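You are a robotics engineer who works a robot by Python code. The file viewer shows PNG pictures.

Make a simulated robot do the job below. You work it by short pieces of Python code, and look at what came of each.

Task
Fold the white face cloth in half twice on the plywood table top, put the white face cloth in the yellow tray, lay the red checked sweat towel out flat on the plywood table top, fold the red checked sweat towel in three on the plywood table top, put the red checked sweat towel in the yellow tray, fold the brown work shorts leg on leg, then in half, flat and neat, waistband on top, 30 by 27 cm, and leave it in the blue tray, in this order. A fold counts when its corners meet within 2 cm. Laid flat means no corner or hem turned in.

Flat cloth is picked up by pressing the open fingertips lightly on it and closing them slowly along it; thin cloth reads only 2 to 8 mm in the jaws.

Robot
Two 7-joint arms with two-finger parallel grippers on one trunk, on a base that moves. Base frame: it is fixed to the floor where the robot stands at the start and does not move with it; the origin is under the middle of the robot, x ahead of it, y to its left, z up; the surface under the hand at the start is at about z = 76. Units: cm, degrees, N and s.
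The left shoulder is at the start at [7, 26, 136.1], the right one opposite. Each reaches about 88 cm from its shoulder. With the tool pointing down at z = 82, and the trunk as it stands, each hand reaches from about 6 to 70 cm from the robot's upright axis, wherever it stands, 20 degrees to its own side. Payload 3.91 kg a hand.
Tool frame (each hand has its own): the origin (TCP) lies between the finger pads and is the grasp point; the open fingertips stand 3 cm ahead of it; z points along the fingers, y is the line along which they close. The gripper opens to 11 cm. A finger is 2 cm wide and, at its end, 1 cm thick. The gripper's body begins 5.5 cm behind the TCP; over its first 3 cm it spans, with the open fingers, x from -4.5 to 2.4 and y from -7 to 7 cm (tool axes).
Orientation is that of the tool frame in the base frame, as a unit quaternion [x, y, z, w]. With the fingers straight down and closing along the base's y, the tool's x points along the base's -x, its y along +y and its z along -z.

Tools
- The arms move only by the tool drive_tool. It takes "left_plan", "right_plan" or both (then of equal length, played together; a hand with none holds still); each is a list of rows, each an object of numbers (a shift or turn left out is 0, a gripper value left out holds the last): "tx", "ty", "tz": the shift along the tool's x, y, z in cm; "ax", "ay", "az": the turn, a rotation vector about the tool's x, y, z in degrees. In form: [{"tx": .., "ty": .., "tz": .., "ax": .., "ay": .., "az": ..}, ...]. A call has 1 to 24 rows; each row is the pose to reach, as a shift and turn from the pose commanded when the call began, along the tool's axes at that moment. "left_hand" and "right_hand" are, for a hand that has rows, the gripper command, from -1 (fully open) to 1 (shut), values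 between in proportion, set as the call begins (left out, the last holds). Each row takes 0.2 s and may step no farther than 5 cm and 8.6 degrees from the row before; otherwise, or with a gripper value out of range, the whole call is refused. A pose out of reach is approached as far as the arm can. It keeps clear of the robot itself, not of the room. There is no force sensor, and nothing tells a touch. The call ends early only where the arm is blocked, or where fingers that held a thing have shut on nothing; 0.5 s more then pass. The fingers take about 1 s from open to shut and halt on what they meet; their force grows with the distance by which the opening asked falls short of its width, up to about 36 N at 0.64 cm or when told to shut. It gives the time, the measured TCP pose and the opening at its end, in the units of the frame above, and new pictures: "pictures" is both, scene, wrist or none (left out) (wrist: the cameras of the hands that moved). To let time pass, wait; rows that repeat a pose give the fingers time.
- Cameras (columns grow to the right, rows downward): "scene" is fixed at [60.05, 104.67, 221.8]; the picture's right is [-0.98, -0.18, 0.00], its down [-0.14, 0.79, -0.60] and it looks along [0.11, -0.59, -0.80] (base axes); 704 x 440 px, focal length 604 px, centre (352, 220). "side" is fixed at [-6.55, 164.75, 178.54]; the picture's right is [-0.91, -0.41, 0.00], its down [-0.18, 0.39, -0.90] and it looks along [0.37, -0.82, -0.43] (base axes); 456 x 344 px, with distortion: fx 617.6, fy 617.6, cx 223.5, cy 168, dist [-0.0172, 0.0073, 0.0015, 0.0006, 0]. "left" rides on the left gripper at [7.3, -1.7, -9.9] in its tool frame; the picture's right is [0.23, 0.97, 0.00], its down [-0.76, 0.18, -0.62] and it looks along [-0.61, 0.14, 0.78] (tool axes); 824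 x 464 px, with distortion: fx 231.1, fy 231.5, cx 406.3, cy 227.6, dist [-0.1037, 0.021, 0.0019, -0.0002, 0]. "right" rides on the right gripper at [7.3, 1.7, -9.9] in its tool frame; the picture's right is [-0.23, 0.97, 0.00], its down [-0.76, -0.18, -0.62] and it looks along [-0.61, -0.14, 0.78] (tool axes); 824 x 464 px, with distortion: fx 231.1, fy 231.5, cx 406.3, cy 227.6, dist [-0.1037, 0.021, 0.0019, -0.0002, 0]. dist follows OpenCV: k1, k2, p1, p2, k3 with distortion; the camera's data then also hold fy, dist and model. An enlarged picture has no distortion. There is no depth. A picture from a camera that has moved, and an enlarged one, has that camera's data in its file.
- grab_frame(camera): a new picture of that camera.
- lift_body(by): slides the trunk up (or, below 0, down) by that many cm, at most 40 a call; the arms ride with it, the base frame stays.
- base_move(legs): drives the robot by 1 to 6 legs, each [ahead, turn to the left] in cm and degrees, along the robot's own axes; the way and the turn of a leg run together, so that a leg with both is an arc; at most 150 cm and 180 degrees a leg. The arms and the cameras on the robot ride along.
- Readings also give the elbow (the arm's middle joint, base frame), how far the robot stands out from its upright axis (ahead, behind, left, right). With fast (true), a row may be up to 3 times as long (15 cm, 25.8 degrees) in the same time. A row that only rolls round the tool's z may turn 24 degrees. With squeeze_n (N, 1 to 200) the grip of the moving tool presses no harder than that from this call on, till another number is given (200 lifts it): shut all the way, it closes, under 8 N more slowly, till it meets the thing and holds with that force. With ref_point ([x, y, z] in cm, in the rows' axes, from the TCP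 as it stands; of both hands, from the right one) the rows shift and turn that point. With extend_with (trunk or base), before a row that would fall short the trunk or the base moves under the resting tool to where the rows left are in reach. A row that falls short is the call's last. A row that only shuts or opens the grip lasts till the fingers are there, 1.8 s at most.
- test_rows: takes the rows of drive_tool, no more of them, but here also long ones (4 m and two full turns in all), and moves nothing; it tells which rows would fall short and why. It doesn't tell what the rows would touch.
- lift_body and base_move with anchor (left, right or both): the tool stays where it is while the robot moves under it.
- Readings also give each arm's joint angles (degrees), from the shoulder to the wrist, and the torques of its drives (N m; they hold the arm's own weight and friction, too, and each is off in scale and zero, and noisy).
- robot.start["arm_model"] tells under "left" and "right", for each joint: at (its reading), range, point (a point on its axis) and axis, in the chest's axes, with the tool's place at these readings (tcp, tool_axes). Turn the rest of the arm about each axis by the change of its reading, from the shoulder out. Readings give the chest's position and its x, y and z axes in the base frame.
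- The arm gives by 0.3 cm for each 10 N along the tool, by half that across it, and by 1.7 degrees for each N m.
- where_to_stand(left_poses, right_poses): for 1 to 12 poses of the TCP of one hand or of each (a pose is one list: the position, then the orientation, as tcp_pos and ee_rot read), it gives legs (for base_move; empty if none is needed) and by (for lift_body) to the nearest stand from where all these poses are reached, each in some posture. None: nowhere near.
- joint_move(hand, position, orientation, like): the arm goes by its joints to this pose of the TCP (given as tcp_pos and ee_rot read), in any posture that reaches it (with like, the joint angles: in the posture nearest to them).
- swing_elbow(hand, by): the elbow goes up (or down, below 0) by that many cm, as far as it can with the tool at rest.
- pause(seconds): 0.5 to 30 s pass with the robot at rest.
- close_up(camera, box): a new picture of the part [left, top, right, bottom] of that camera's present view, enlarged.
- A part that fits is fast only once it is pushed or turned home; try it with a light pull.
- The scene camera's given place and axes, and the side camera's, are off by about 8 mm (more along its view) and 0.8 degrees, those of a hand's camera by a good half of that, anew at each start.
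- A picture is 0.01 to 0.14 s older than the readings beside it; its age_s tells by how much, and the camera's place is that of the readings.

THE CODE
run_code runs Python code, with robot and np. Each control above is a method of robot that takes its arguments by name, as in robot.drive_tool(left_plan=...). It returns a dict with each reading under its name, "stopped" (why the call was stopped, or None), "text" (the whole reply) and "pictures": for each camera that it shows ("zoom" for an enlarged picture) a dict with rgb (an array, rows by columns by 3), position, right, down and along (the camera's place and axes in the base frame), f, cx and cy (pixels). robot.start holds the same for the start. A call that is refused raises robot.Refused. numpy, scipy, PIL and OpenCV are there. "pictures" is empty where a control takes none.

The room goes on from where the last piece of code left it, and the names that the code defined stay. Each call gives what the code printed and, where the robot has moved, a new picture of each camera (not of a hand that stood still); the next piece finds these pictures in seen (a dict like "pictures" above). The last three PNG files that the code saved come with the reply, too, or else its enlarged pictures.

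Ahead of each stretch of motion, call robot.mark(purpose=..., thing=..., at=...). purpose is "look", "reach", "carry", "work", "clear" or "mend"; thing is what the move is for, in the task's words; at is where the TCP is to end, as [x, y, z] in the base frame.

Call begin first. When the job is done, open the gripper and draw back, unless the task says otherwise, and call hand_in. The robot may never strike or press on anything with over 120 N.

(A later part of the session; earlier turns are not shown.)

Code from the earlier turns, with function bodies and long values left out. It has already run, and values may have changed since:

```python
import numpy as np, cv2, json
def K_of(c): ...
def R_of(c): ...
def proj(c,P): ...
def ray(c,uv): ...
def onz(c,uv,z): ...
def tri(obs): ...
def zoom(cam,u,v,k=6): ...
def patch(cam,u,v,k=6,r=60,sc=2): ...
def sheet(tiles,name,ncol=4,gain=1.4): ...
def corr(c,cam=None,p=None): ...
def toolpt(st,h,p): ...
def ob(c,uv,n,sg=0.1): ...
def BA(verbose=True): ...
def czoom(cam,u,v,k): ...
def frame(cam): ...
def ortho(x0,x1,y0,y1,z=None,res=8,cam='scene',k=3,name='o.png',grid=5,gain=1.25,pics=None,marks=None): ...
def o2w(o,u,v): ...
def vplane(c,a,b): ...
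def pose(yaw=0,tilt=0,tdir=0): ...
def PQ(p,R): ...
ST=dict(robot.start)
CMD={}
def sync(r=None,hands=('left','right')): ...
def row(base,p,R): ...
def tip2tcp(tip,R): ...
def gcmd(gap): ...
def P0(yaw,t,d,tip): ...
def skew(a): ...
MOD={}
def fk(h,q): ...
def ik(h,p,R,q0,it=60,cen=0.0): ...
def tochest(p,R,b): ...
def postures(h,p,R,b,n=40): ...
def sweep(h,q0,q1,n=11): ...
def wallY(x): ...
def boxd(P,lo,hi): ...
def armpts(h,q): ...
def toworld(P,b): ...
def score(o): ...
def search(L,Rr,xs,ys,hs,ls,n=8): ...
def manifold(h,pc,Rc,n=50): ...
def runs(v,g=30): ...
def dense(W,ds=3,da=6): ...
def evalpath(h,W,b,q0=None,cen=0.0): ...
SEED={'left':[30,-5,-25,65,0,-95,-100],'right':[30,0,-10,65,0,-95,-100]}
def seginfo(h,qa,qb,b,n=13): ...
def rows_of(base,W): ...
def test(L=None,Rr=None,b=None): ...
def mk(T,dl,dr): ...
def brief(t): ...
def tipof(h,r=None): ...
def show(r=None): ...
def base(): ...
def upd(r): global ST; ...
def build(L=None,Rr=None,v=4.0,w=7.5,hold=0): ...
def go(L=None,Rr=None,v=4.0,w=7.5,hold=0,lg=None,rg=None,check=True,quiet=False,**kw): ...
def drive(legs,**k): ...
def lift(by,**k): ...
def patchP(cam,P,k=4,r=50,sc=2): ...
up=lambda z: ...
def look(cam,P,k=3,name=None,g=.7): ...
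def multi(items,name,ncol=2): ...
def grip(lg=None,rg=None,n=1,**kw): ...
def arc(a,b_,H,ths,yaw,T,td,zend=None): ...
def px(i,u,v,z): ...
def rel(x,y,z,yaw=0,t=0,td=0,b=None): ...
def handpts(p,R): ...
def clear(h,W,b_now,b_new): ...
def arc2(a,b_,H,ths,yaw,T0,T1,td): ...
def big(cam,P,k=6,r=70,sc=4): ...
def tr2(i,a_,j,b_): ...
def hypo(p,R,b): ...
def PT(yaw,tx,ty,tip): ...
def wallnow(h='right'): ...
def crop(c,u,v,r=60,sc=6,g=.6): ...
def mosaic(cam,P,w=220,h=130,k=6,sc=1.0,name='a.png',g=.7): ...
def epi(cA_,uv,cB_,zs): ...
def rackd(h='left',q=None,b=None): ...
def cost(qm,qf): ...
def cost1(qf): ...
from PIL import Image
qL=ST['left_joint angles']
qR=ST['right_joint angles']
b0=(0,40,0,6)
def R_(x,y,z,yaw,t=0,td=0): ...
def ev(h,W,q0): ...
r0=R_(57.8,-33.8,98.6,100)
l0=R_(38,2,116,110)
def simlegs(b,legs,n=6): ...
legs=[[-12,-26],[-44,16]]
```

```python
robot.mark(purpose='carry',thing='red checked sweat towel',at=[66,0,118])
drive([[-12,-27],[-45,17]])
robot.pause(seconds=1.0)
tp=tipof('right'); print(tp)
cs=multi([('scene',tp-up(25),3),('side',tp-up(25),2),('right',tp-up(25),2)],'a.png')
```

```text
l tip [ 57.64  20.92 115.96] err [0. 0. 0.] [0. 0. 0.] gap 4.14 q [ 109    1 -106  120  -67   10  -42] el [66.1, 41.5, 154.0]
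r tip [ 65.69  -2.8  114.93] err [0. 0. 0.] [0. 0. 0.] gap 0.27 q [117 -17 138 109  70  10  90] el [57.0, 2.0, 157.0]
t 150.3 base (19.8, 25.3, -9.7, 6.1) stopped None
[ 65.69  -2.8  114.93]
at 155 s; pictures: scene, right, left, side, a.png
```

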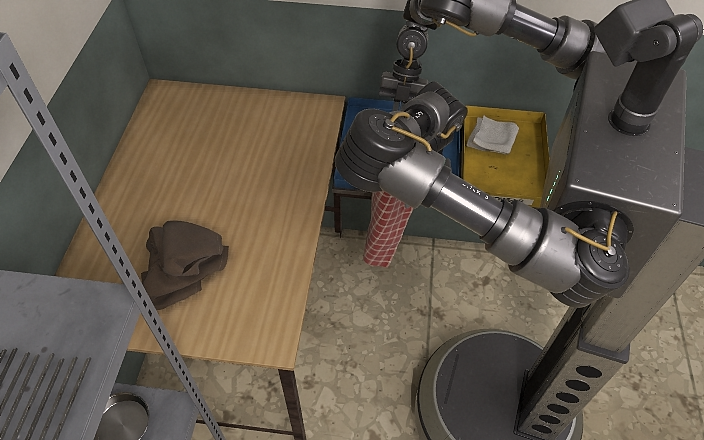

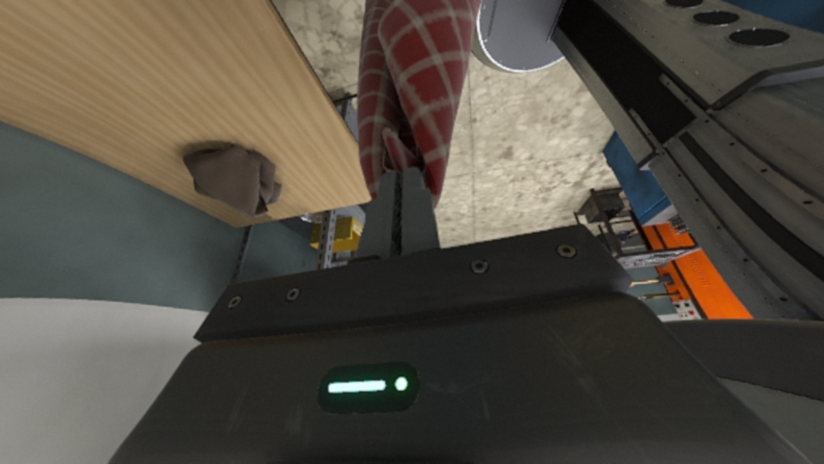

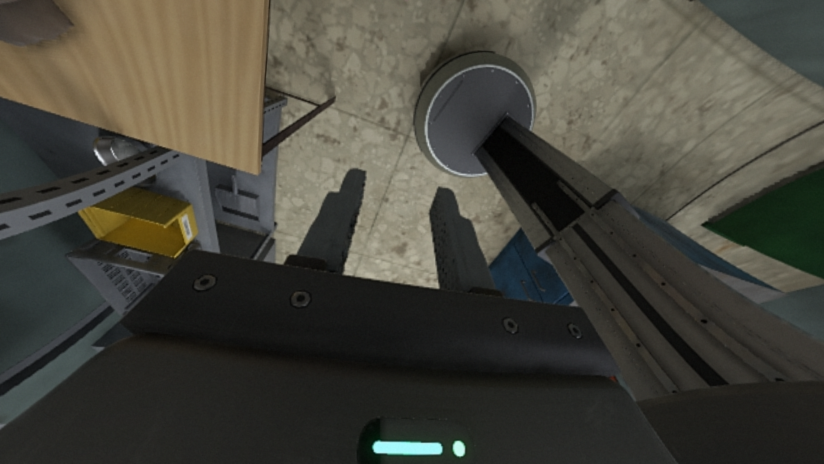

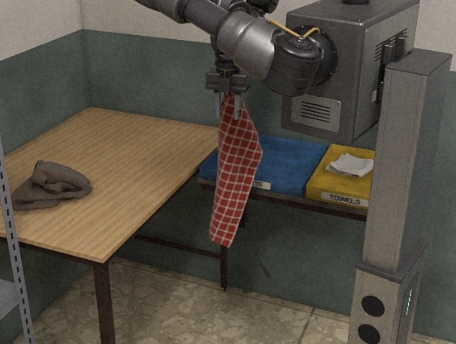

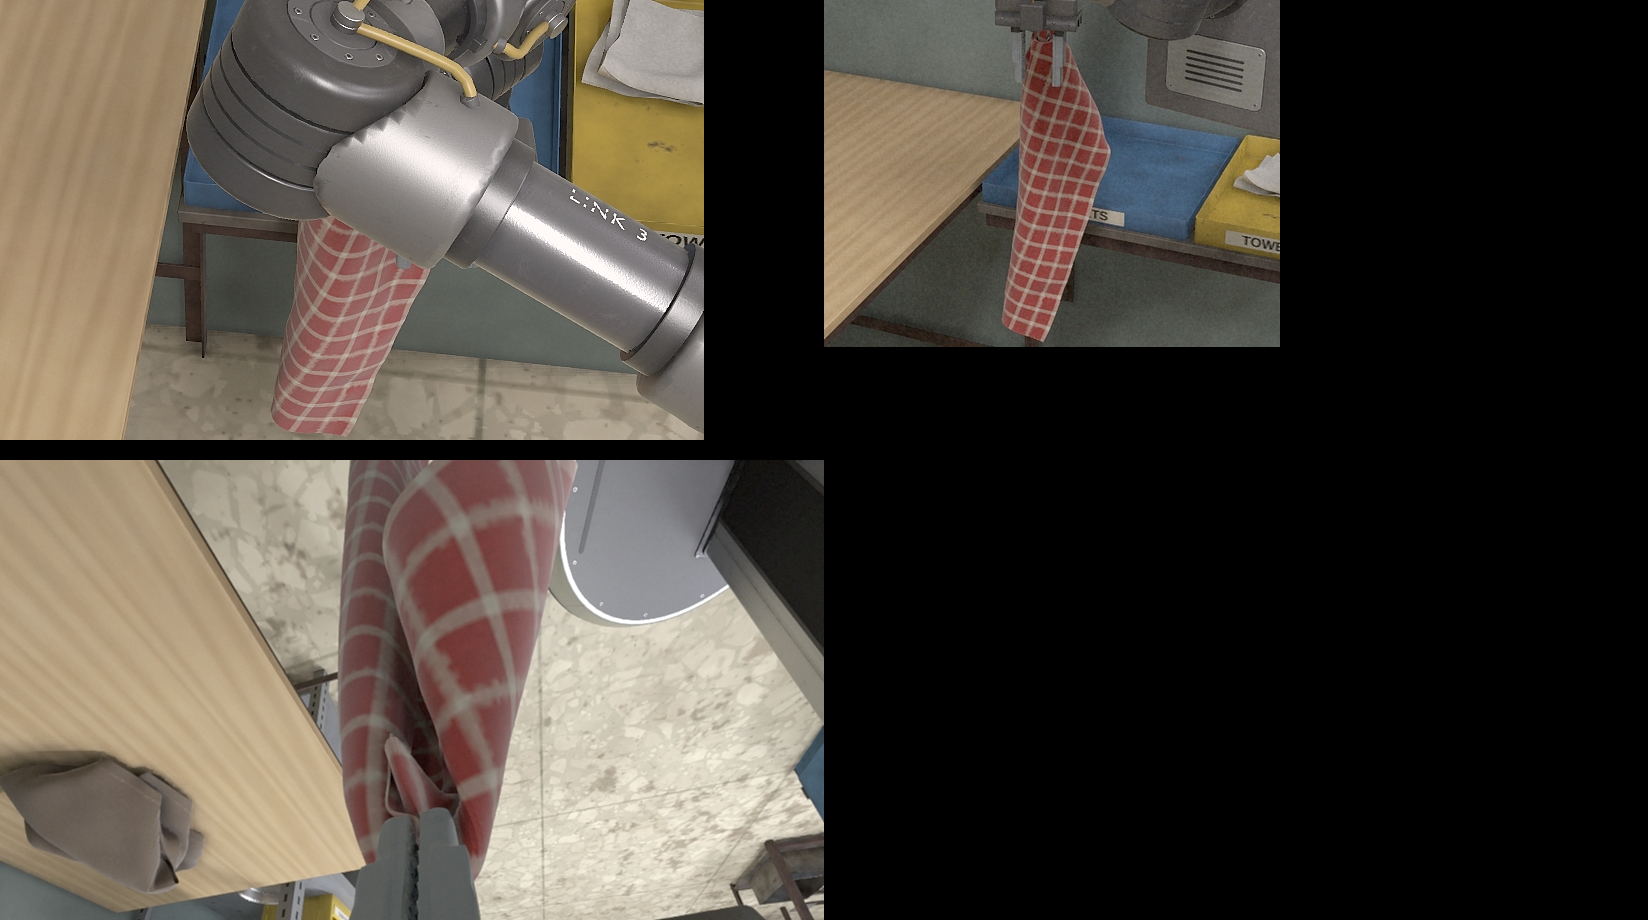

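```python
cS=mosaic('side',tp-up(28),w=110,h=190,k=5,sc=1.0,name='a.png')
cR=mosaic('right',tp+[-3,-4,-12],w=300,h=220,k=3,sc=1.2,name='b.png')
cC=mosaic('scene',tp-up(35),w=110,h=130,k=6,sc=1.0,name='c.png')
for z in range(115,45,-10): print(z,proj(cS,[tp[0],tp[1],z])[0].round(),proj(cC,[tp[0],tp[1],z])[0].round())
```

```text
115 [281.  71.] [ 377. -118.]
105 [279. 221.] [362.  45.]
95 [277. 364.] [348. 193.]
85 [275. 501.] [336. 327.]
75 [273. 632.] [325. 449.]
65 [271. 758.] [314. 561.]
55 [269. 878.] [304. 663.]
at 159 s; pictures: a.png, b.png, c.png
```

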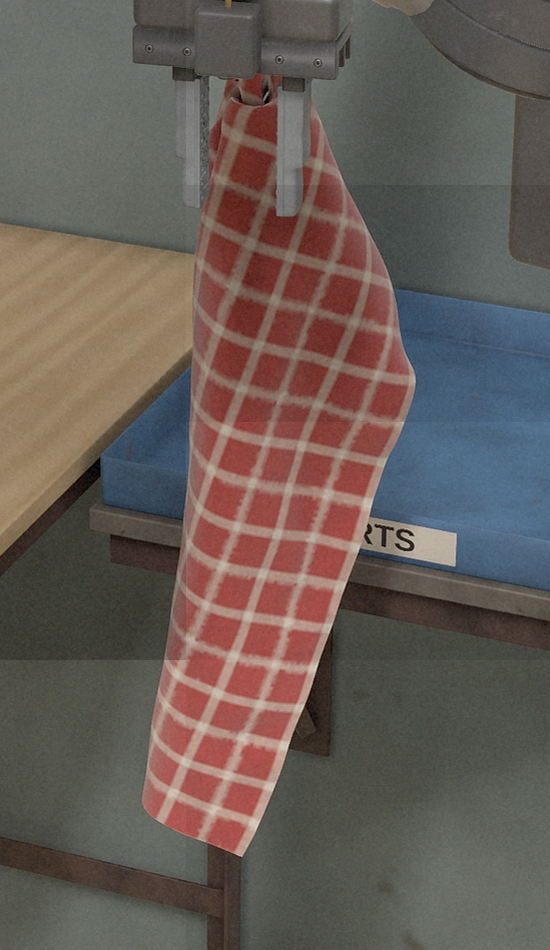

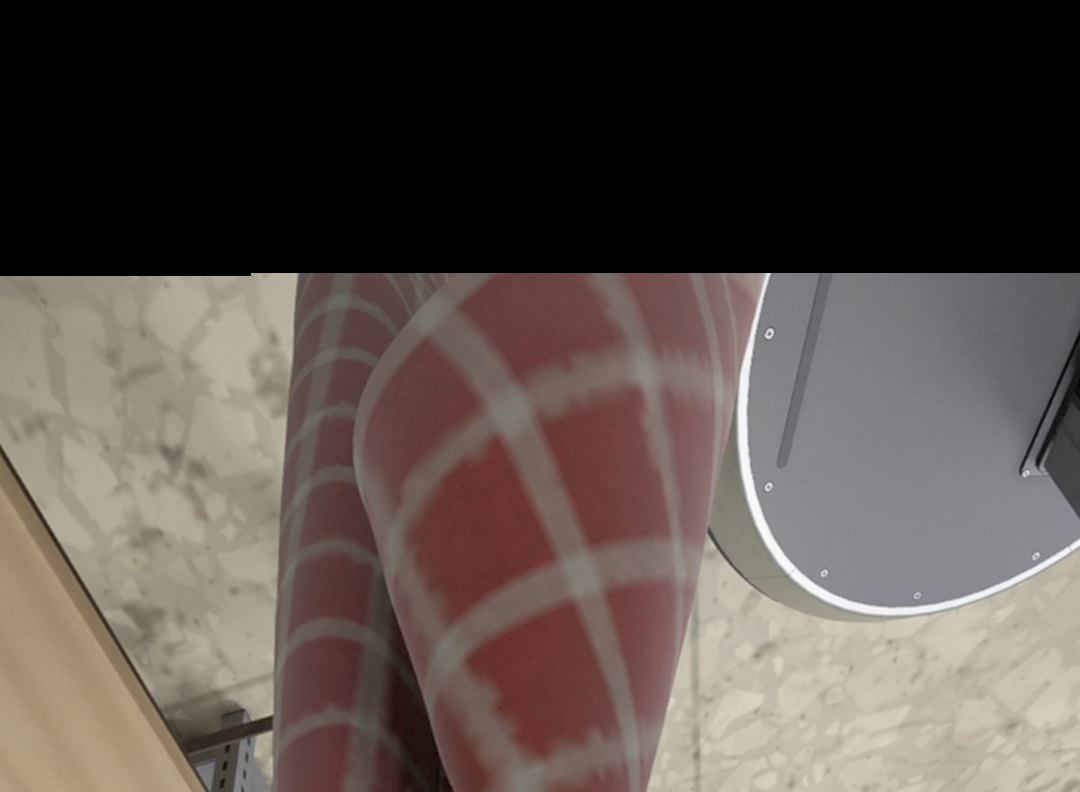

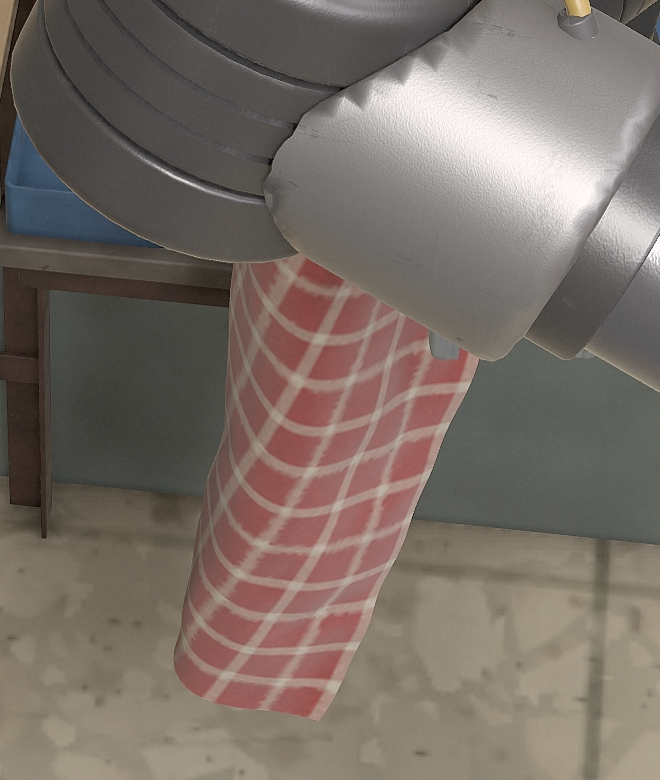

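```python
b=base()
WR=[rel(50,-20,115,150,25,270),rel(50,-20,115,205,25,270)]
WL=[rel(44,3,105,100,35,90),rel(51,1,95,90,70,90)]
print(score(evalpath('right',[CMD['right']]+WR,b,q0=ST['right_joint angles'])),score(evalpath('left',[CMD['left']]+WL,b,q0=ST['left_joint angles'])))
robot.mark(purpose='reach',thing='red checked sweat towel',at=list(WL[-1][0]))
go(WL,WR,v=3,w=6.5,lg=5)
robot.pause(seconds=1.0)
tp=tipof('right')
cs=multi([('scene',tp-up(20),4),('side',tp-up(20),3),('right',tp-up(15),1.5),('left',tp-up(22),2)],'a.png')
```

```text
(0.0, 2, 37, 15) (0.0, 17, 74, 19)
l tip [70.23 17.73 95.06] err [-0.01  0.04  0.05] [-0.1 -0.1  0.1] gap 5.04 q [  56   27 -104   72   -3   33 -131] el [61.7, 59.3, 122.0]
r tip [ 65.69  -2.77 115.02] err [-0.02  0.07  0.02] [-0.1  0.   0.1] gap 0.27 q [116 -18 136 109  73  10 -15] el [57.2, 2.5, 156.5]
t 162.5 base (19.8, 25.4, -9.7, 6.1) stopped None
at 165 s; pictures: scene, right, left, side, a.png
```

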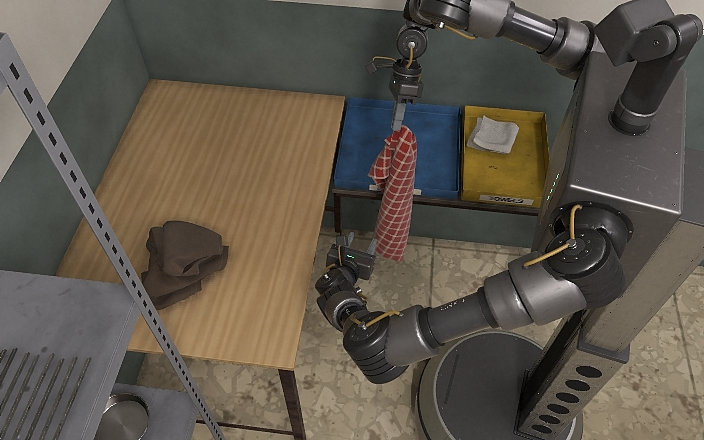

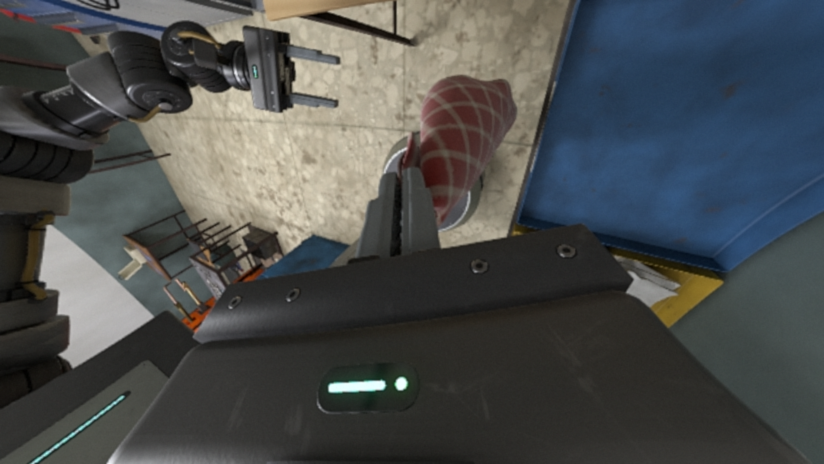

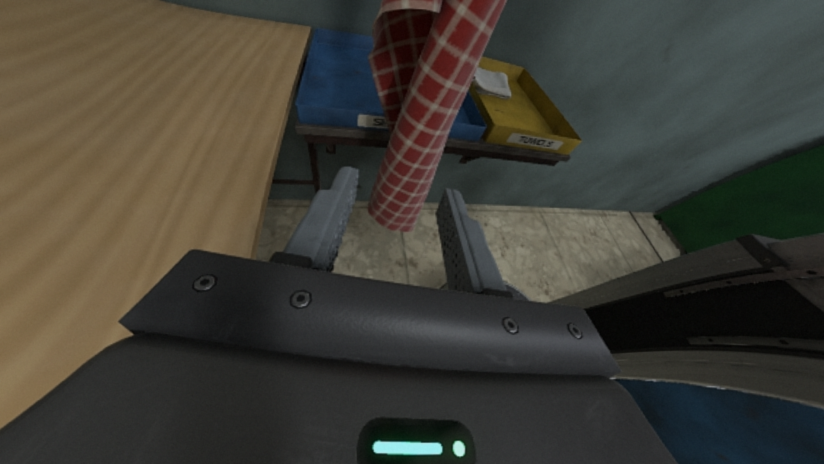

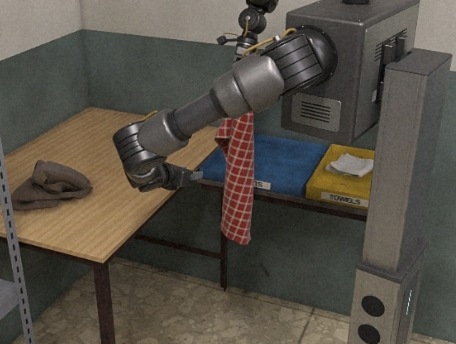

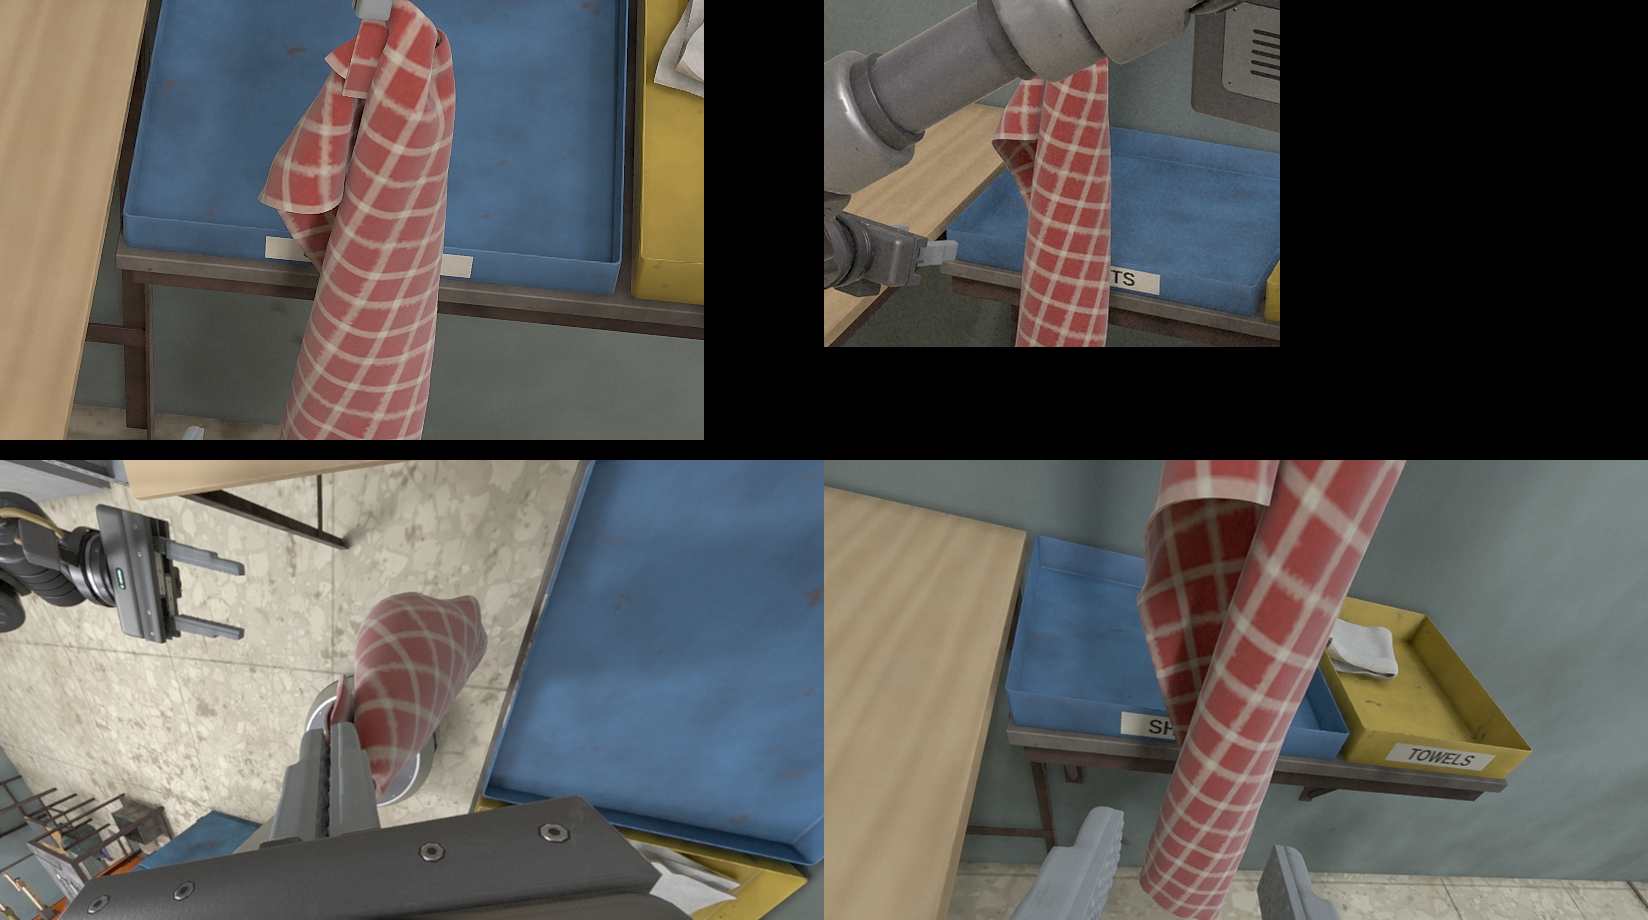

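```python
cs=multi([('scene',(68,-4,106),6),('side',(68,-4,103),6),('left',(68,-4,99),4),('right',(68,-4,103),3)],'a.png')
cC=mosaic('scene',(67,-3,106),w=60,h=80,k=6,sc=2.2,name='b.png')
```

```text
at 165 s; pictures: a.png, b.png
```

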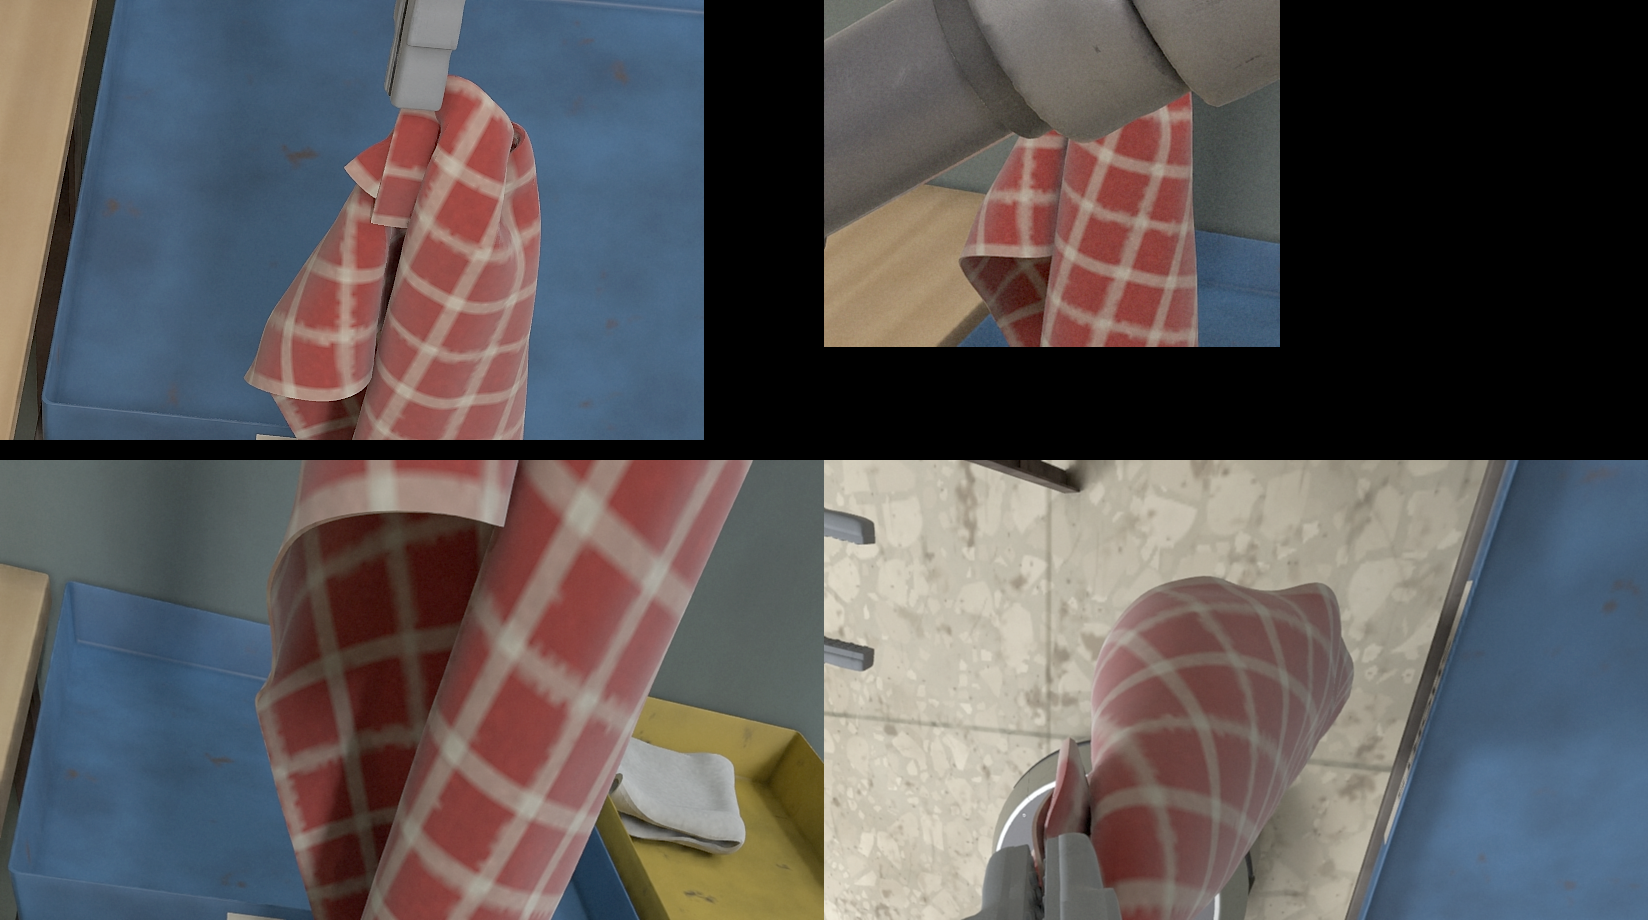

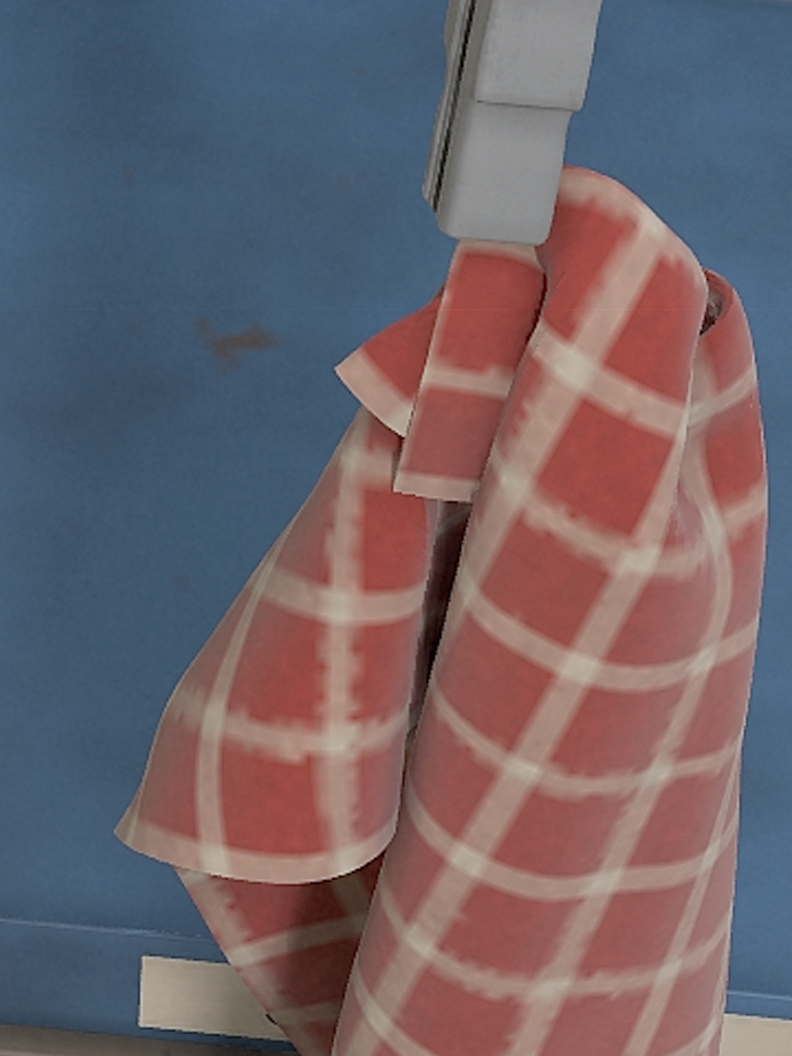

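```python
def epis(i,uv,j,zs=None,ds=None):
    ci,cj=cs[i],cs[j]; d=ray(ci,(uv[0]-ci['off'][0],uv[1]-ci['off'][1])); out=[]
    for t in ds:
        P=ci['position']+d*t; out.append((P.round(1).tolist(),(proj(cj,P)[0]+cj['off']).round().tolist()))
    return out
print('E ray left->scene'); [print(o) for o in epis(2,(503,526),0,ds=np.arange(30,40,1.5))]
print('stripe1',tr2(2,(383,512),0,(342,399)),tr2(2,(383,512),1,(1026,256)))
print('stripe2',tr2(2,(298,532),0,(288,398)),tr2(2,(298,532),1,(984,255)))
print('bump',tr2(2,(258,700),3,(1325,585)))
print('D',tr2(0,(345,168),3,(1068,740)), 'pleat',tr2(0,(372,222),3,(1068,740)))
print('tube crossings', tr2(2,(583,520),0,(400,385)),tr2(2,(513,650),0,(380,420)))
```

```text
E ray left->scene
([65.7, -2.0, 99.8], [389.0, 354.0])
([65.4, -3.5, 99.5], [401.0, 336.0])
([65.0, -4.9, 99.2], [412.0, 318.0])
([64.6, -6.3, 98.9], [423.0, 300.0])
([64.3, -7.7, 98.6], [434.0, 283.0])
([63.9, -9.2, 98.3], [445.0, 266.0])
([63.6, -10.6, 98.0], [456.0, 249.0])
stripe1 (array([68.44,  0.56, 99.71]), 1.01) (array([68.88, -2.46, 98.97]), 0.34)
stripe2 (array([70.67,  0.51, 99.04]), 0.79) (array([71.26, -2.33, 98.38]), 0.09)
bump (array([72.11, -6.11, 92.77]), 0.12)
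D (array([ 68.28,  -1.71, 111.55]), 0.0) pleat (array([ 67.33,  -0.84, 109.25]), 0.43)
tube crossings (array([ 64.75,   0.92, 101.  ]), 0.24) (array([65.48,  0.66, 98.11]), 0.26)
at 165 s; pictures: none, as the robot has not moved
```

```python
cs=multi([('scene',(68,-2,101),6),('side',(68,-2,101),6),('left',(68,-2,100),4),('right',(68,-4,103),3)],'a.png')
im=np.array(Image.open('a.png')).copy()
def drawray(im,i,uv,col,ds,js):
    ci=cs[i]; d=ray(ci,(uv[0]-ci['off'][0],uv[1]-ci['off'][1])); cv2.circle(im,tuple(map(int,uv)),4,col,1)
    for j in js:
        for t in ds:
            q=proj(cs[j],ci['position']+d*t)[0]; H_,W_=cs[j]['im'].shape[:2]
            if 0<q[0]<W_ and 0<q[1]<H_: cv2.circle(im,tuple((q+cs[j]['off']).round().astype(int).tolist()),1,col,-1)
print(cs[2]['position'], [c['rgb'].shape for c in cs])
for P,col in (((65.4,-3.5,99.5),(0,255,0)),((68.88,-2.46,98.97),(255,255,0)),((71.26,-2.33,98.38),(0,255,255))):
    uv=proj(cs[2],P)[0]+cs[2]['off']; drawray(im,2,uv,col,np.arange(24,40,1.),[0,1,3])
Image.fromarray(im).save('a.png')
```

```text
[ 72.93  26.45 105.79] [(440, 704, 3), (347, 456, 3), (460, 824, 3), (460, 824, 3)]
at 165 s; pictures: a.png
```

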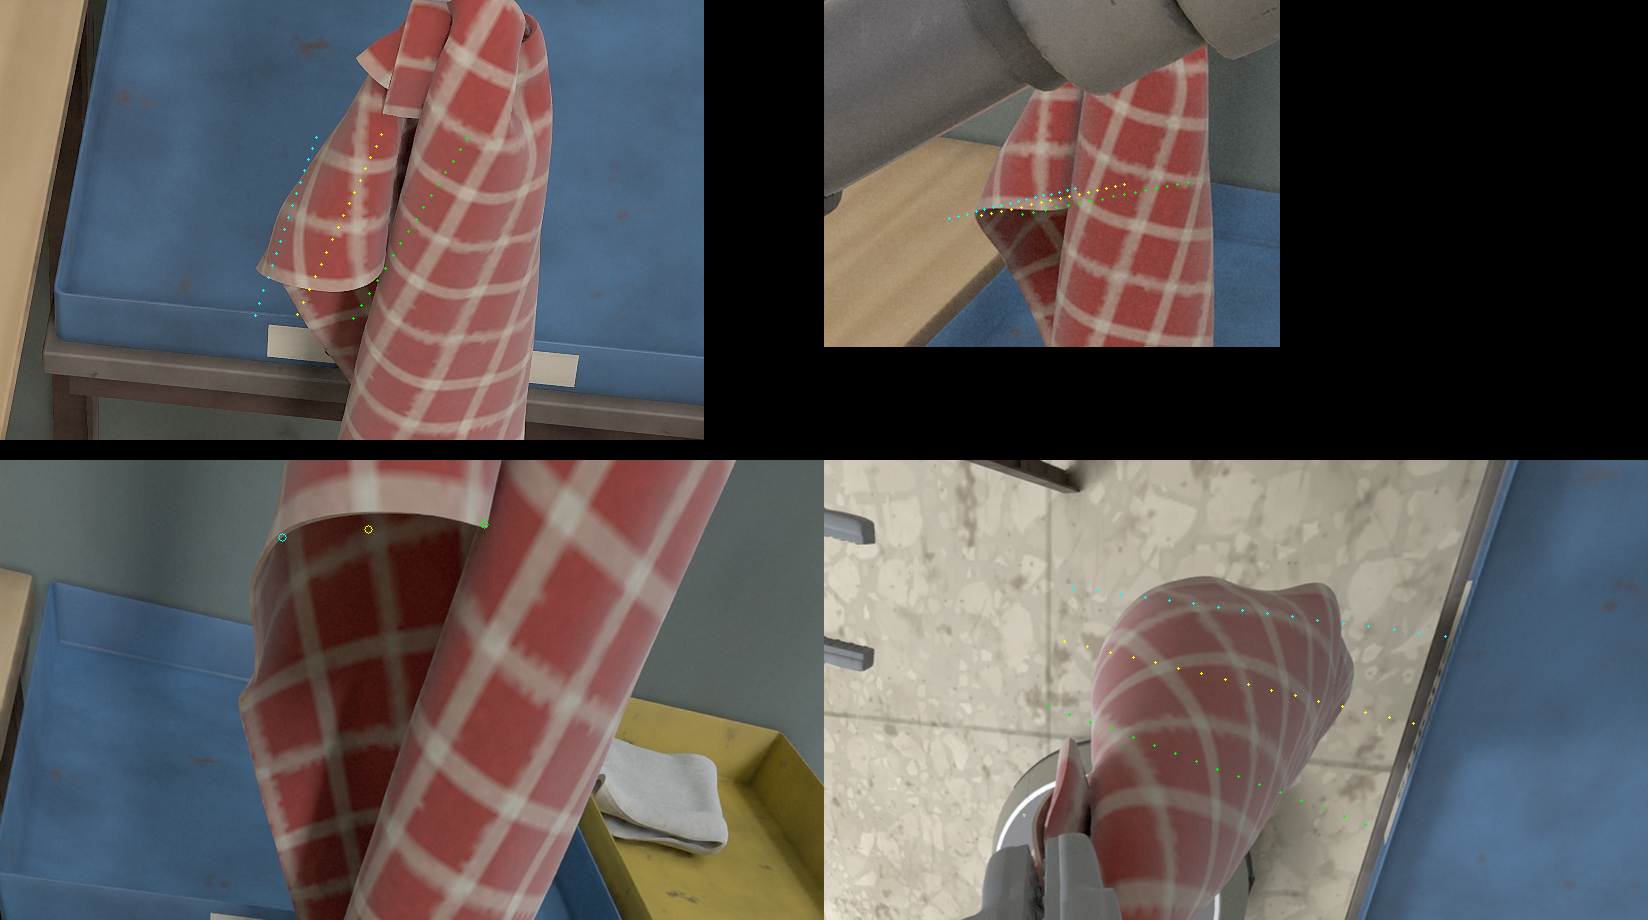

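```python
r=robot.grab_frame(camera='scene'); print(r['text'][:1200])
cs=multi([('scene',tipof('left'),6),('scene',tipof('right'),6),('left',(84,-13,80),4),('side',tipof('left'),6)],'a.png')
im=np.array(Image.open('a.png')).copy()
def dots(im,Ps,col=(0,255,0),js=None):
    for j in (js or range(len(cs))):
        for P in Ps:
            q=proj(cs[j],P)[0]; H_,W_=cs[j]['im'].shape[:2]
            if 0<q[0]<W_ and 0<q[1]<H_: cv2.circle(im,tuple((q+cs[j]['off']).round().astype(int).tolist()),2,col,-1)
def tips(h):
    g=ST[h+'_finger_gap']/2; return [toolpt(ST,h,[sx,sy*(g+t),3]) for sx in(-1,1) for sy in(-1,1) for t in (0,1)]
dots(im,tips('left')+tips('right')+[(86.9,-50.7,80)]+[(82.7+4.2*t,49-99.7*t,80) for t in np.linspace(0,1,30)])
Image.fromarray(im).save('a.png')
```

```text
taken
at 165 s; pictures: a.png
```

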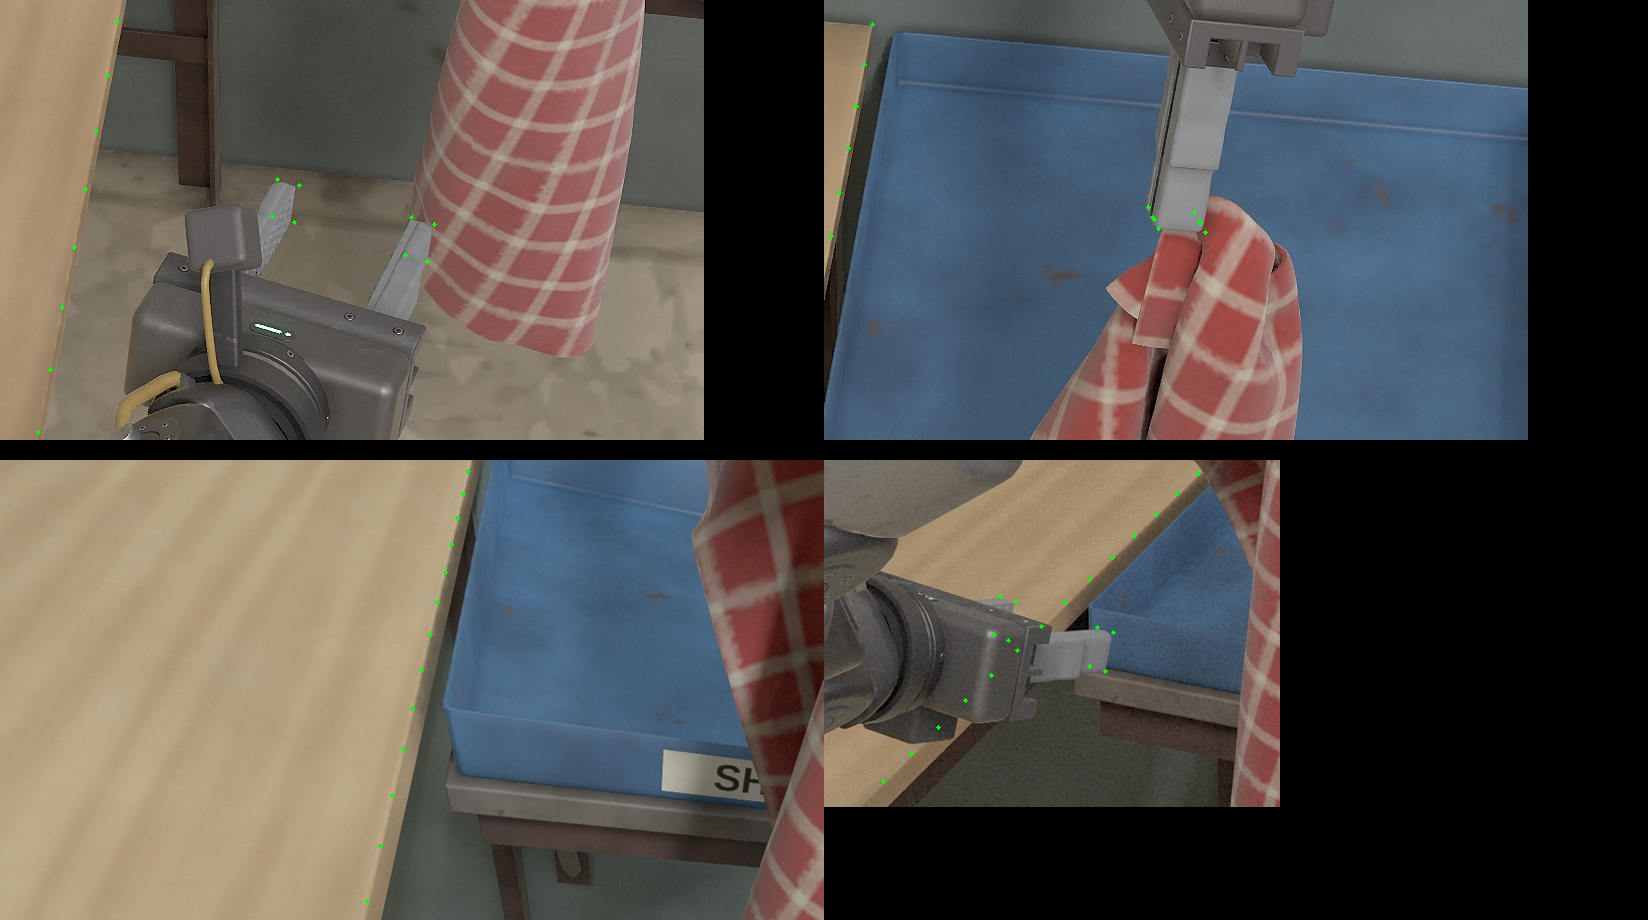

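```python
cs=multi([('scene',(68,-2,101),6),('side',(68,-2,101),6),('left',(68,-2,100),4),('right',(68,-4,103),3)],'a.png')
print('s1 scene-side',tr2(0,(355,290),1,(1040,208)),' scene-left',tr2(0,(355,290),2,(468,520)))
print('s2 scene-side',tr2(0,(300,288),1,(998,208)),' scene-left',tr2(0,(300,288),2,(363,512)),tr2(1,(998,208),2,(363,512)),tr2(1,(1040,208),2,(363,512)))
print('s3 scene-left',tr2(0,(262,272),2,(278,535)),tr2(0,(262,272),1,(976,210)))
print('E',tr2(0,(384,268),2,(485,524)))
c1=mosaic('scene',(67,-1,100),w=40,h=40,k=6,sc=3.5,name='b.png'); c2=mosaic('left',(67,-1,100),w=110,h=70,k=6,sc=1.6,name='c.png')
```

```text
s1 scene-side (array([ 67.27,   1.42, 100.4 ]), 0.13)  scene-left (array([ 67.26,   1.79, 100.64]), 0.1)
s2 scene-side (array([69.74,  1.33, 99.92]), 0.11)  scene-left (array([ 69.73,   1.73, 100.25]), 0.07) (array([ 69.6 ,   1.44, 100.11]), 0.06) (array([68.98, -2.44, 98.98]), 0.33)
s3 scene-left (array([71.61,  0.07, 99.04]), 0.1) (array([71.69, -0.14, 98.88]), 0.06)
E (array([ 66.26,  -0.1 , 100.23]), 0.01)
at 165 s; pictures: a.png, b.png, c.png
```

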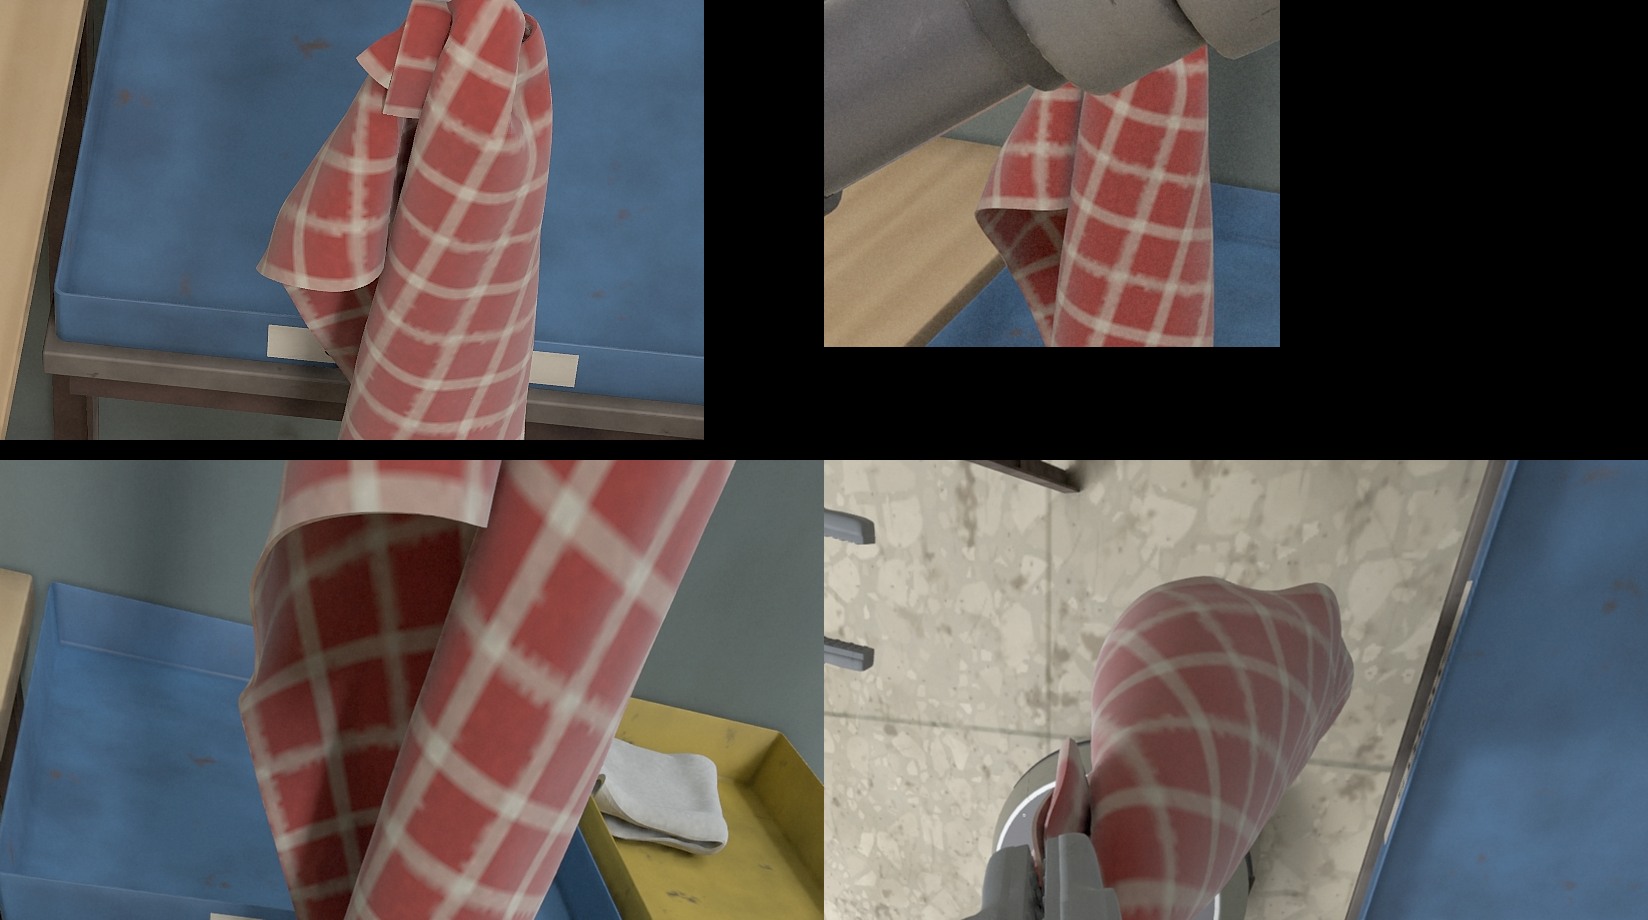

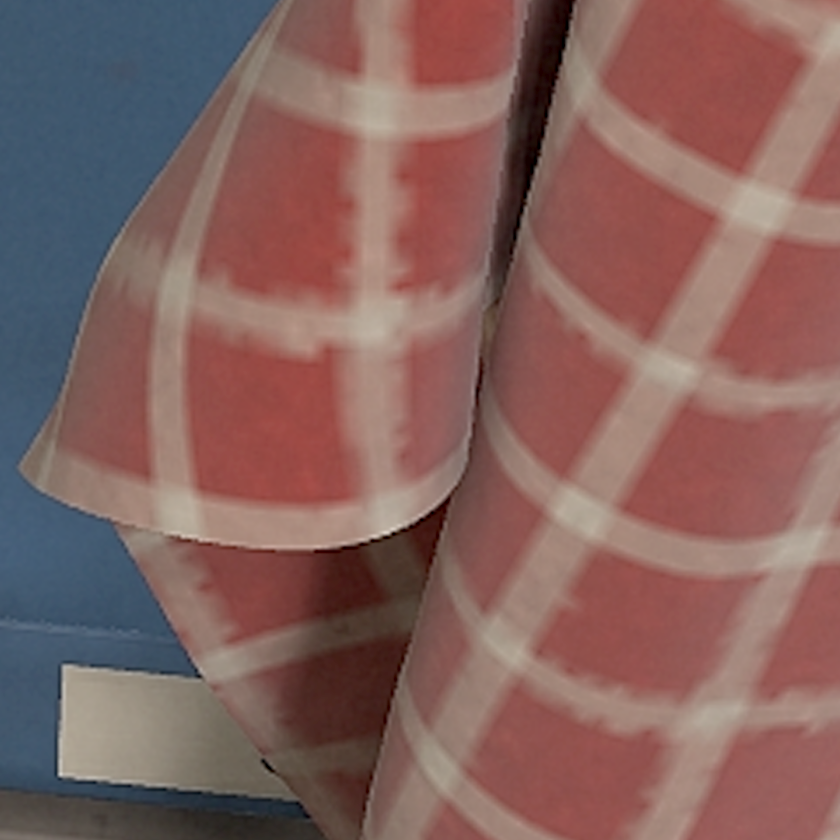

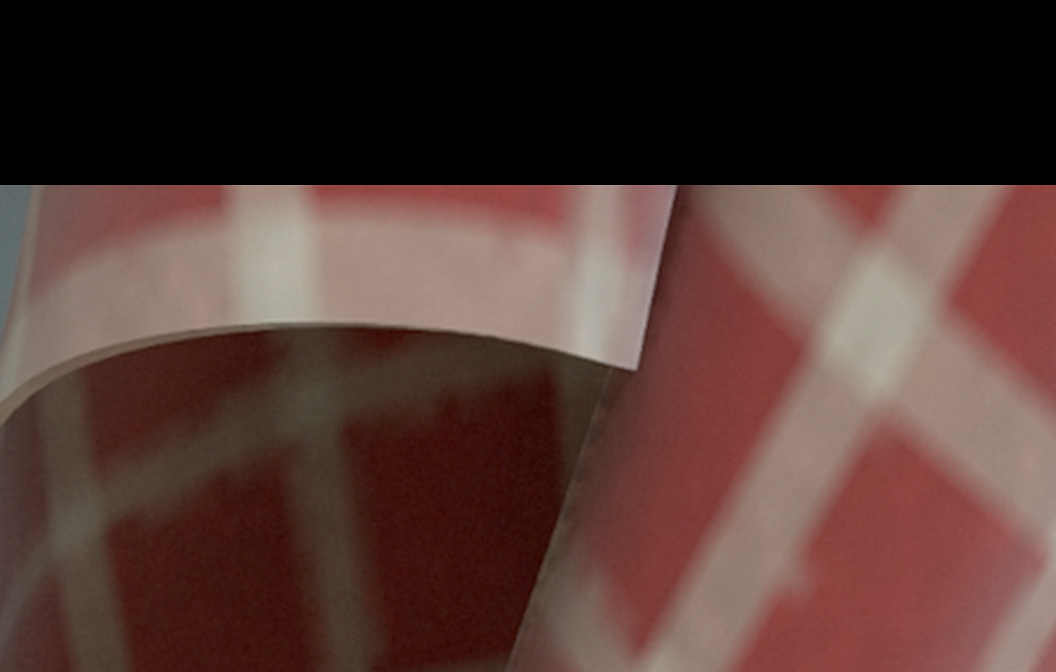

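```python
b=base()
for el,az in ((42,90),(35,90),(42,80),(42,100),(30,90)):
    R=pose(az+90,90+el,az); zt=R.apply([0,0,1]); n=R.apply([0,1,0]); n=n*np.sign(n[2])
    edge=np.array([67.9,1.6,100.4]); T=edge+2.7*zt+1.0*n
    WL=[P0(az+45,100,az,T-11*zt+[1,4,2]),P0(az+90,90+el,az,T-7*zt),P0(az+90,90+el,az,T)]
    o=evalpath('left',[CMD['left']]+WL,b,q0=ST['left_joint angles'])
    print(el,az,T.round(1),score(o),o[-1]['q'].round(),o[-1]['el'].round(),brief(test(WL)))
```

```text
42 90 [ 67.9   0.3 102.9] (5.1, 0, 62, 7) [ 37. -21. -60.   2.   0.  95. -59.] [ 50.  31. 116.] l:row 2, 3 (row 2: the arm is stretched; short by 4.2 cm and 30.0 
35 90 [ 67.9  -0.  102.8] (2.8, 1, 61, 8) [ 38. -20. -63.   3.   0.  90. -59.] [ 51.  31. 116.] l:row 2, 3 (row 2: the arm is stretched; short by 2.7 cm and 18.0 
42 80 [ 67.7   0.3 102.9] (6.6, 11, 62, 8) [ 35. -12. -67.  22.   0.  88. -52.] [ 51.  36. 113.] l:row 2, 3 (row 2: the arm is stretched; short by 6.1 cm and 42.0 
42 100 [ 68.1   0.3 102.9] (3.8, 0, 61, 6) [ 35. -22. -54.   2.   0.  93. -67.] [ 49.  30. 115.] l:row 2, 3 (row 2: the arm is stretched; short by 2.8 cm and 20.0 
30 90 [ 67.9  -0.2 102.6] (0.9, 2, 61, 8) [ 38. -18. -65.   6.   0.  84. -58.] [ 51.  32. 115.] l:row 2, 3 (row 2: the arm is stretched; short by 0.9 cm and 5.0
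at 165 s; pictures: scene, side
```

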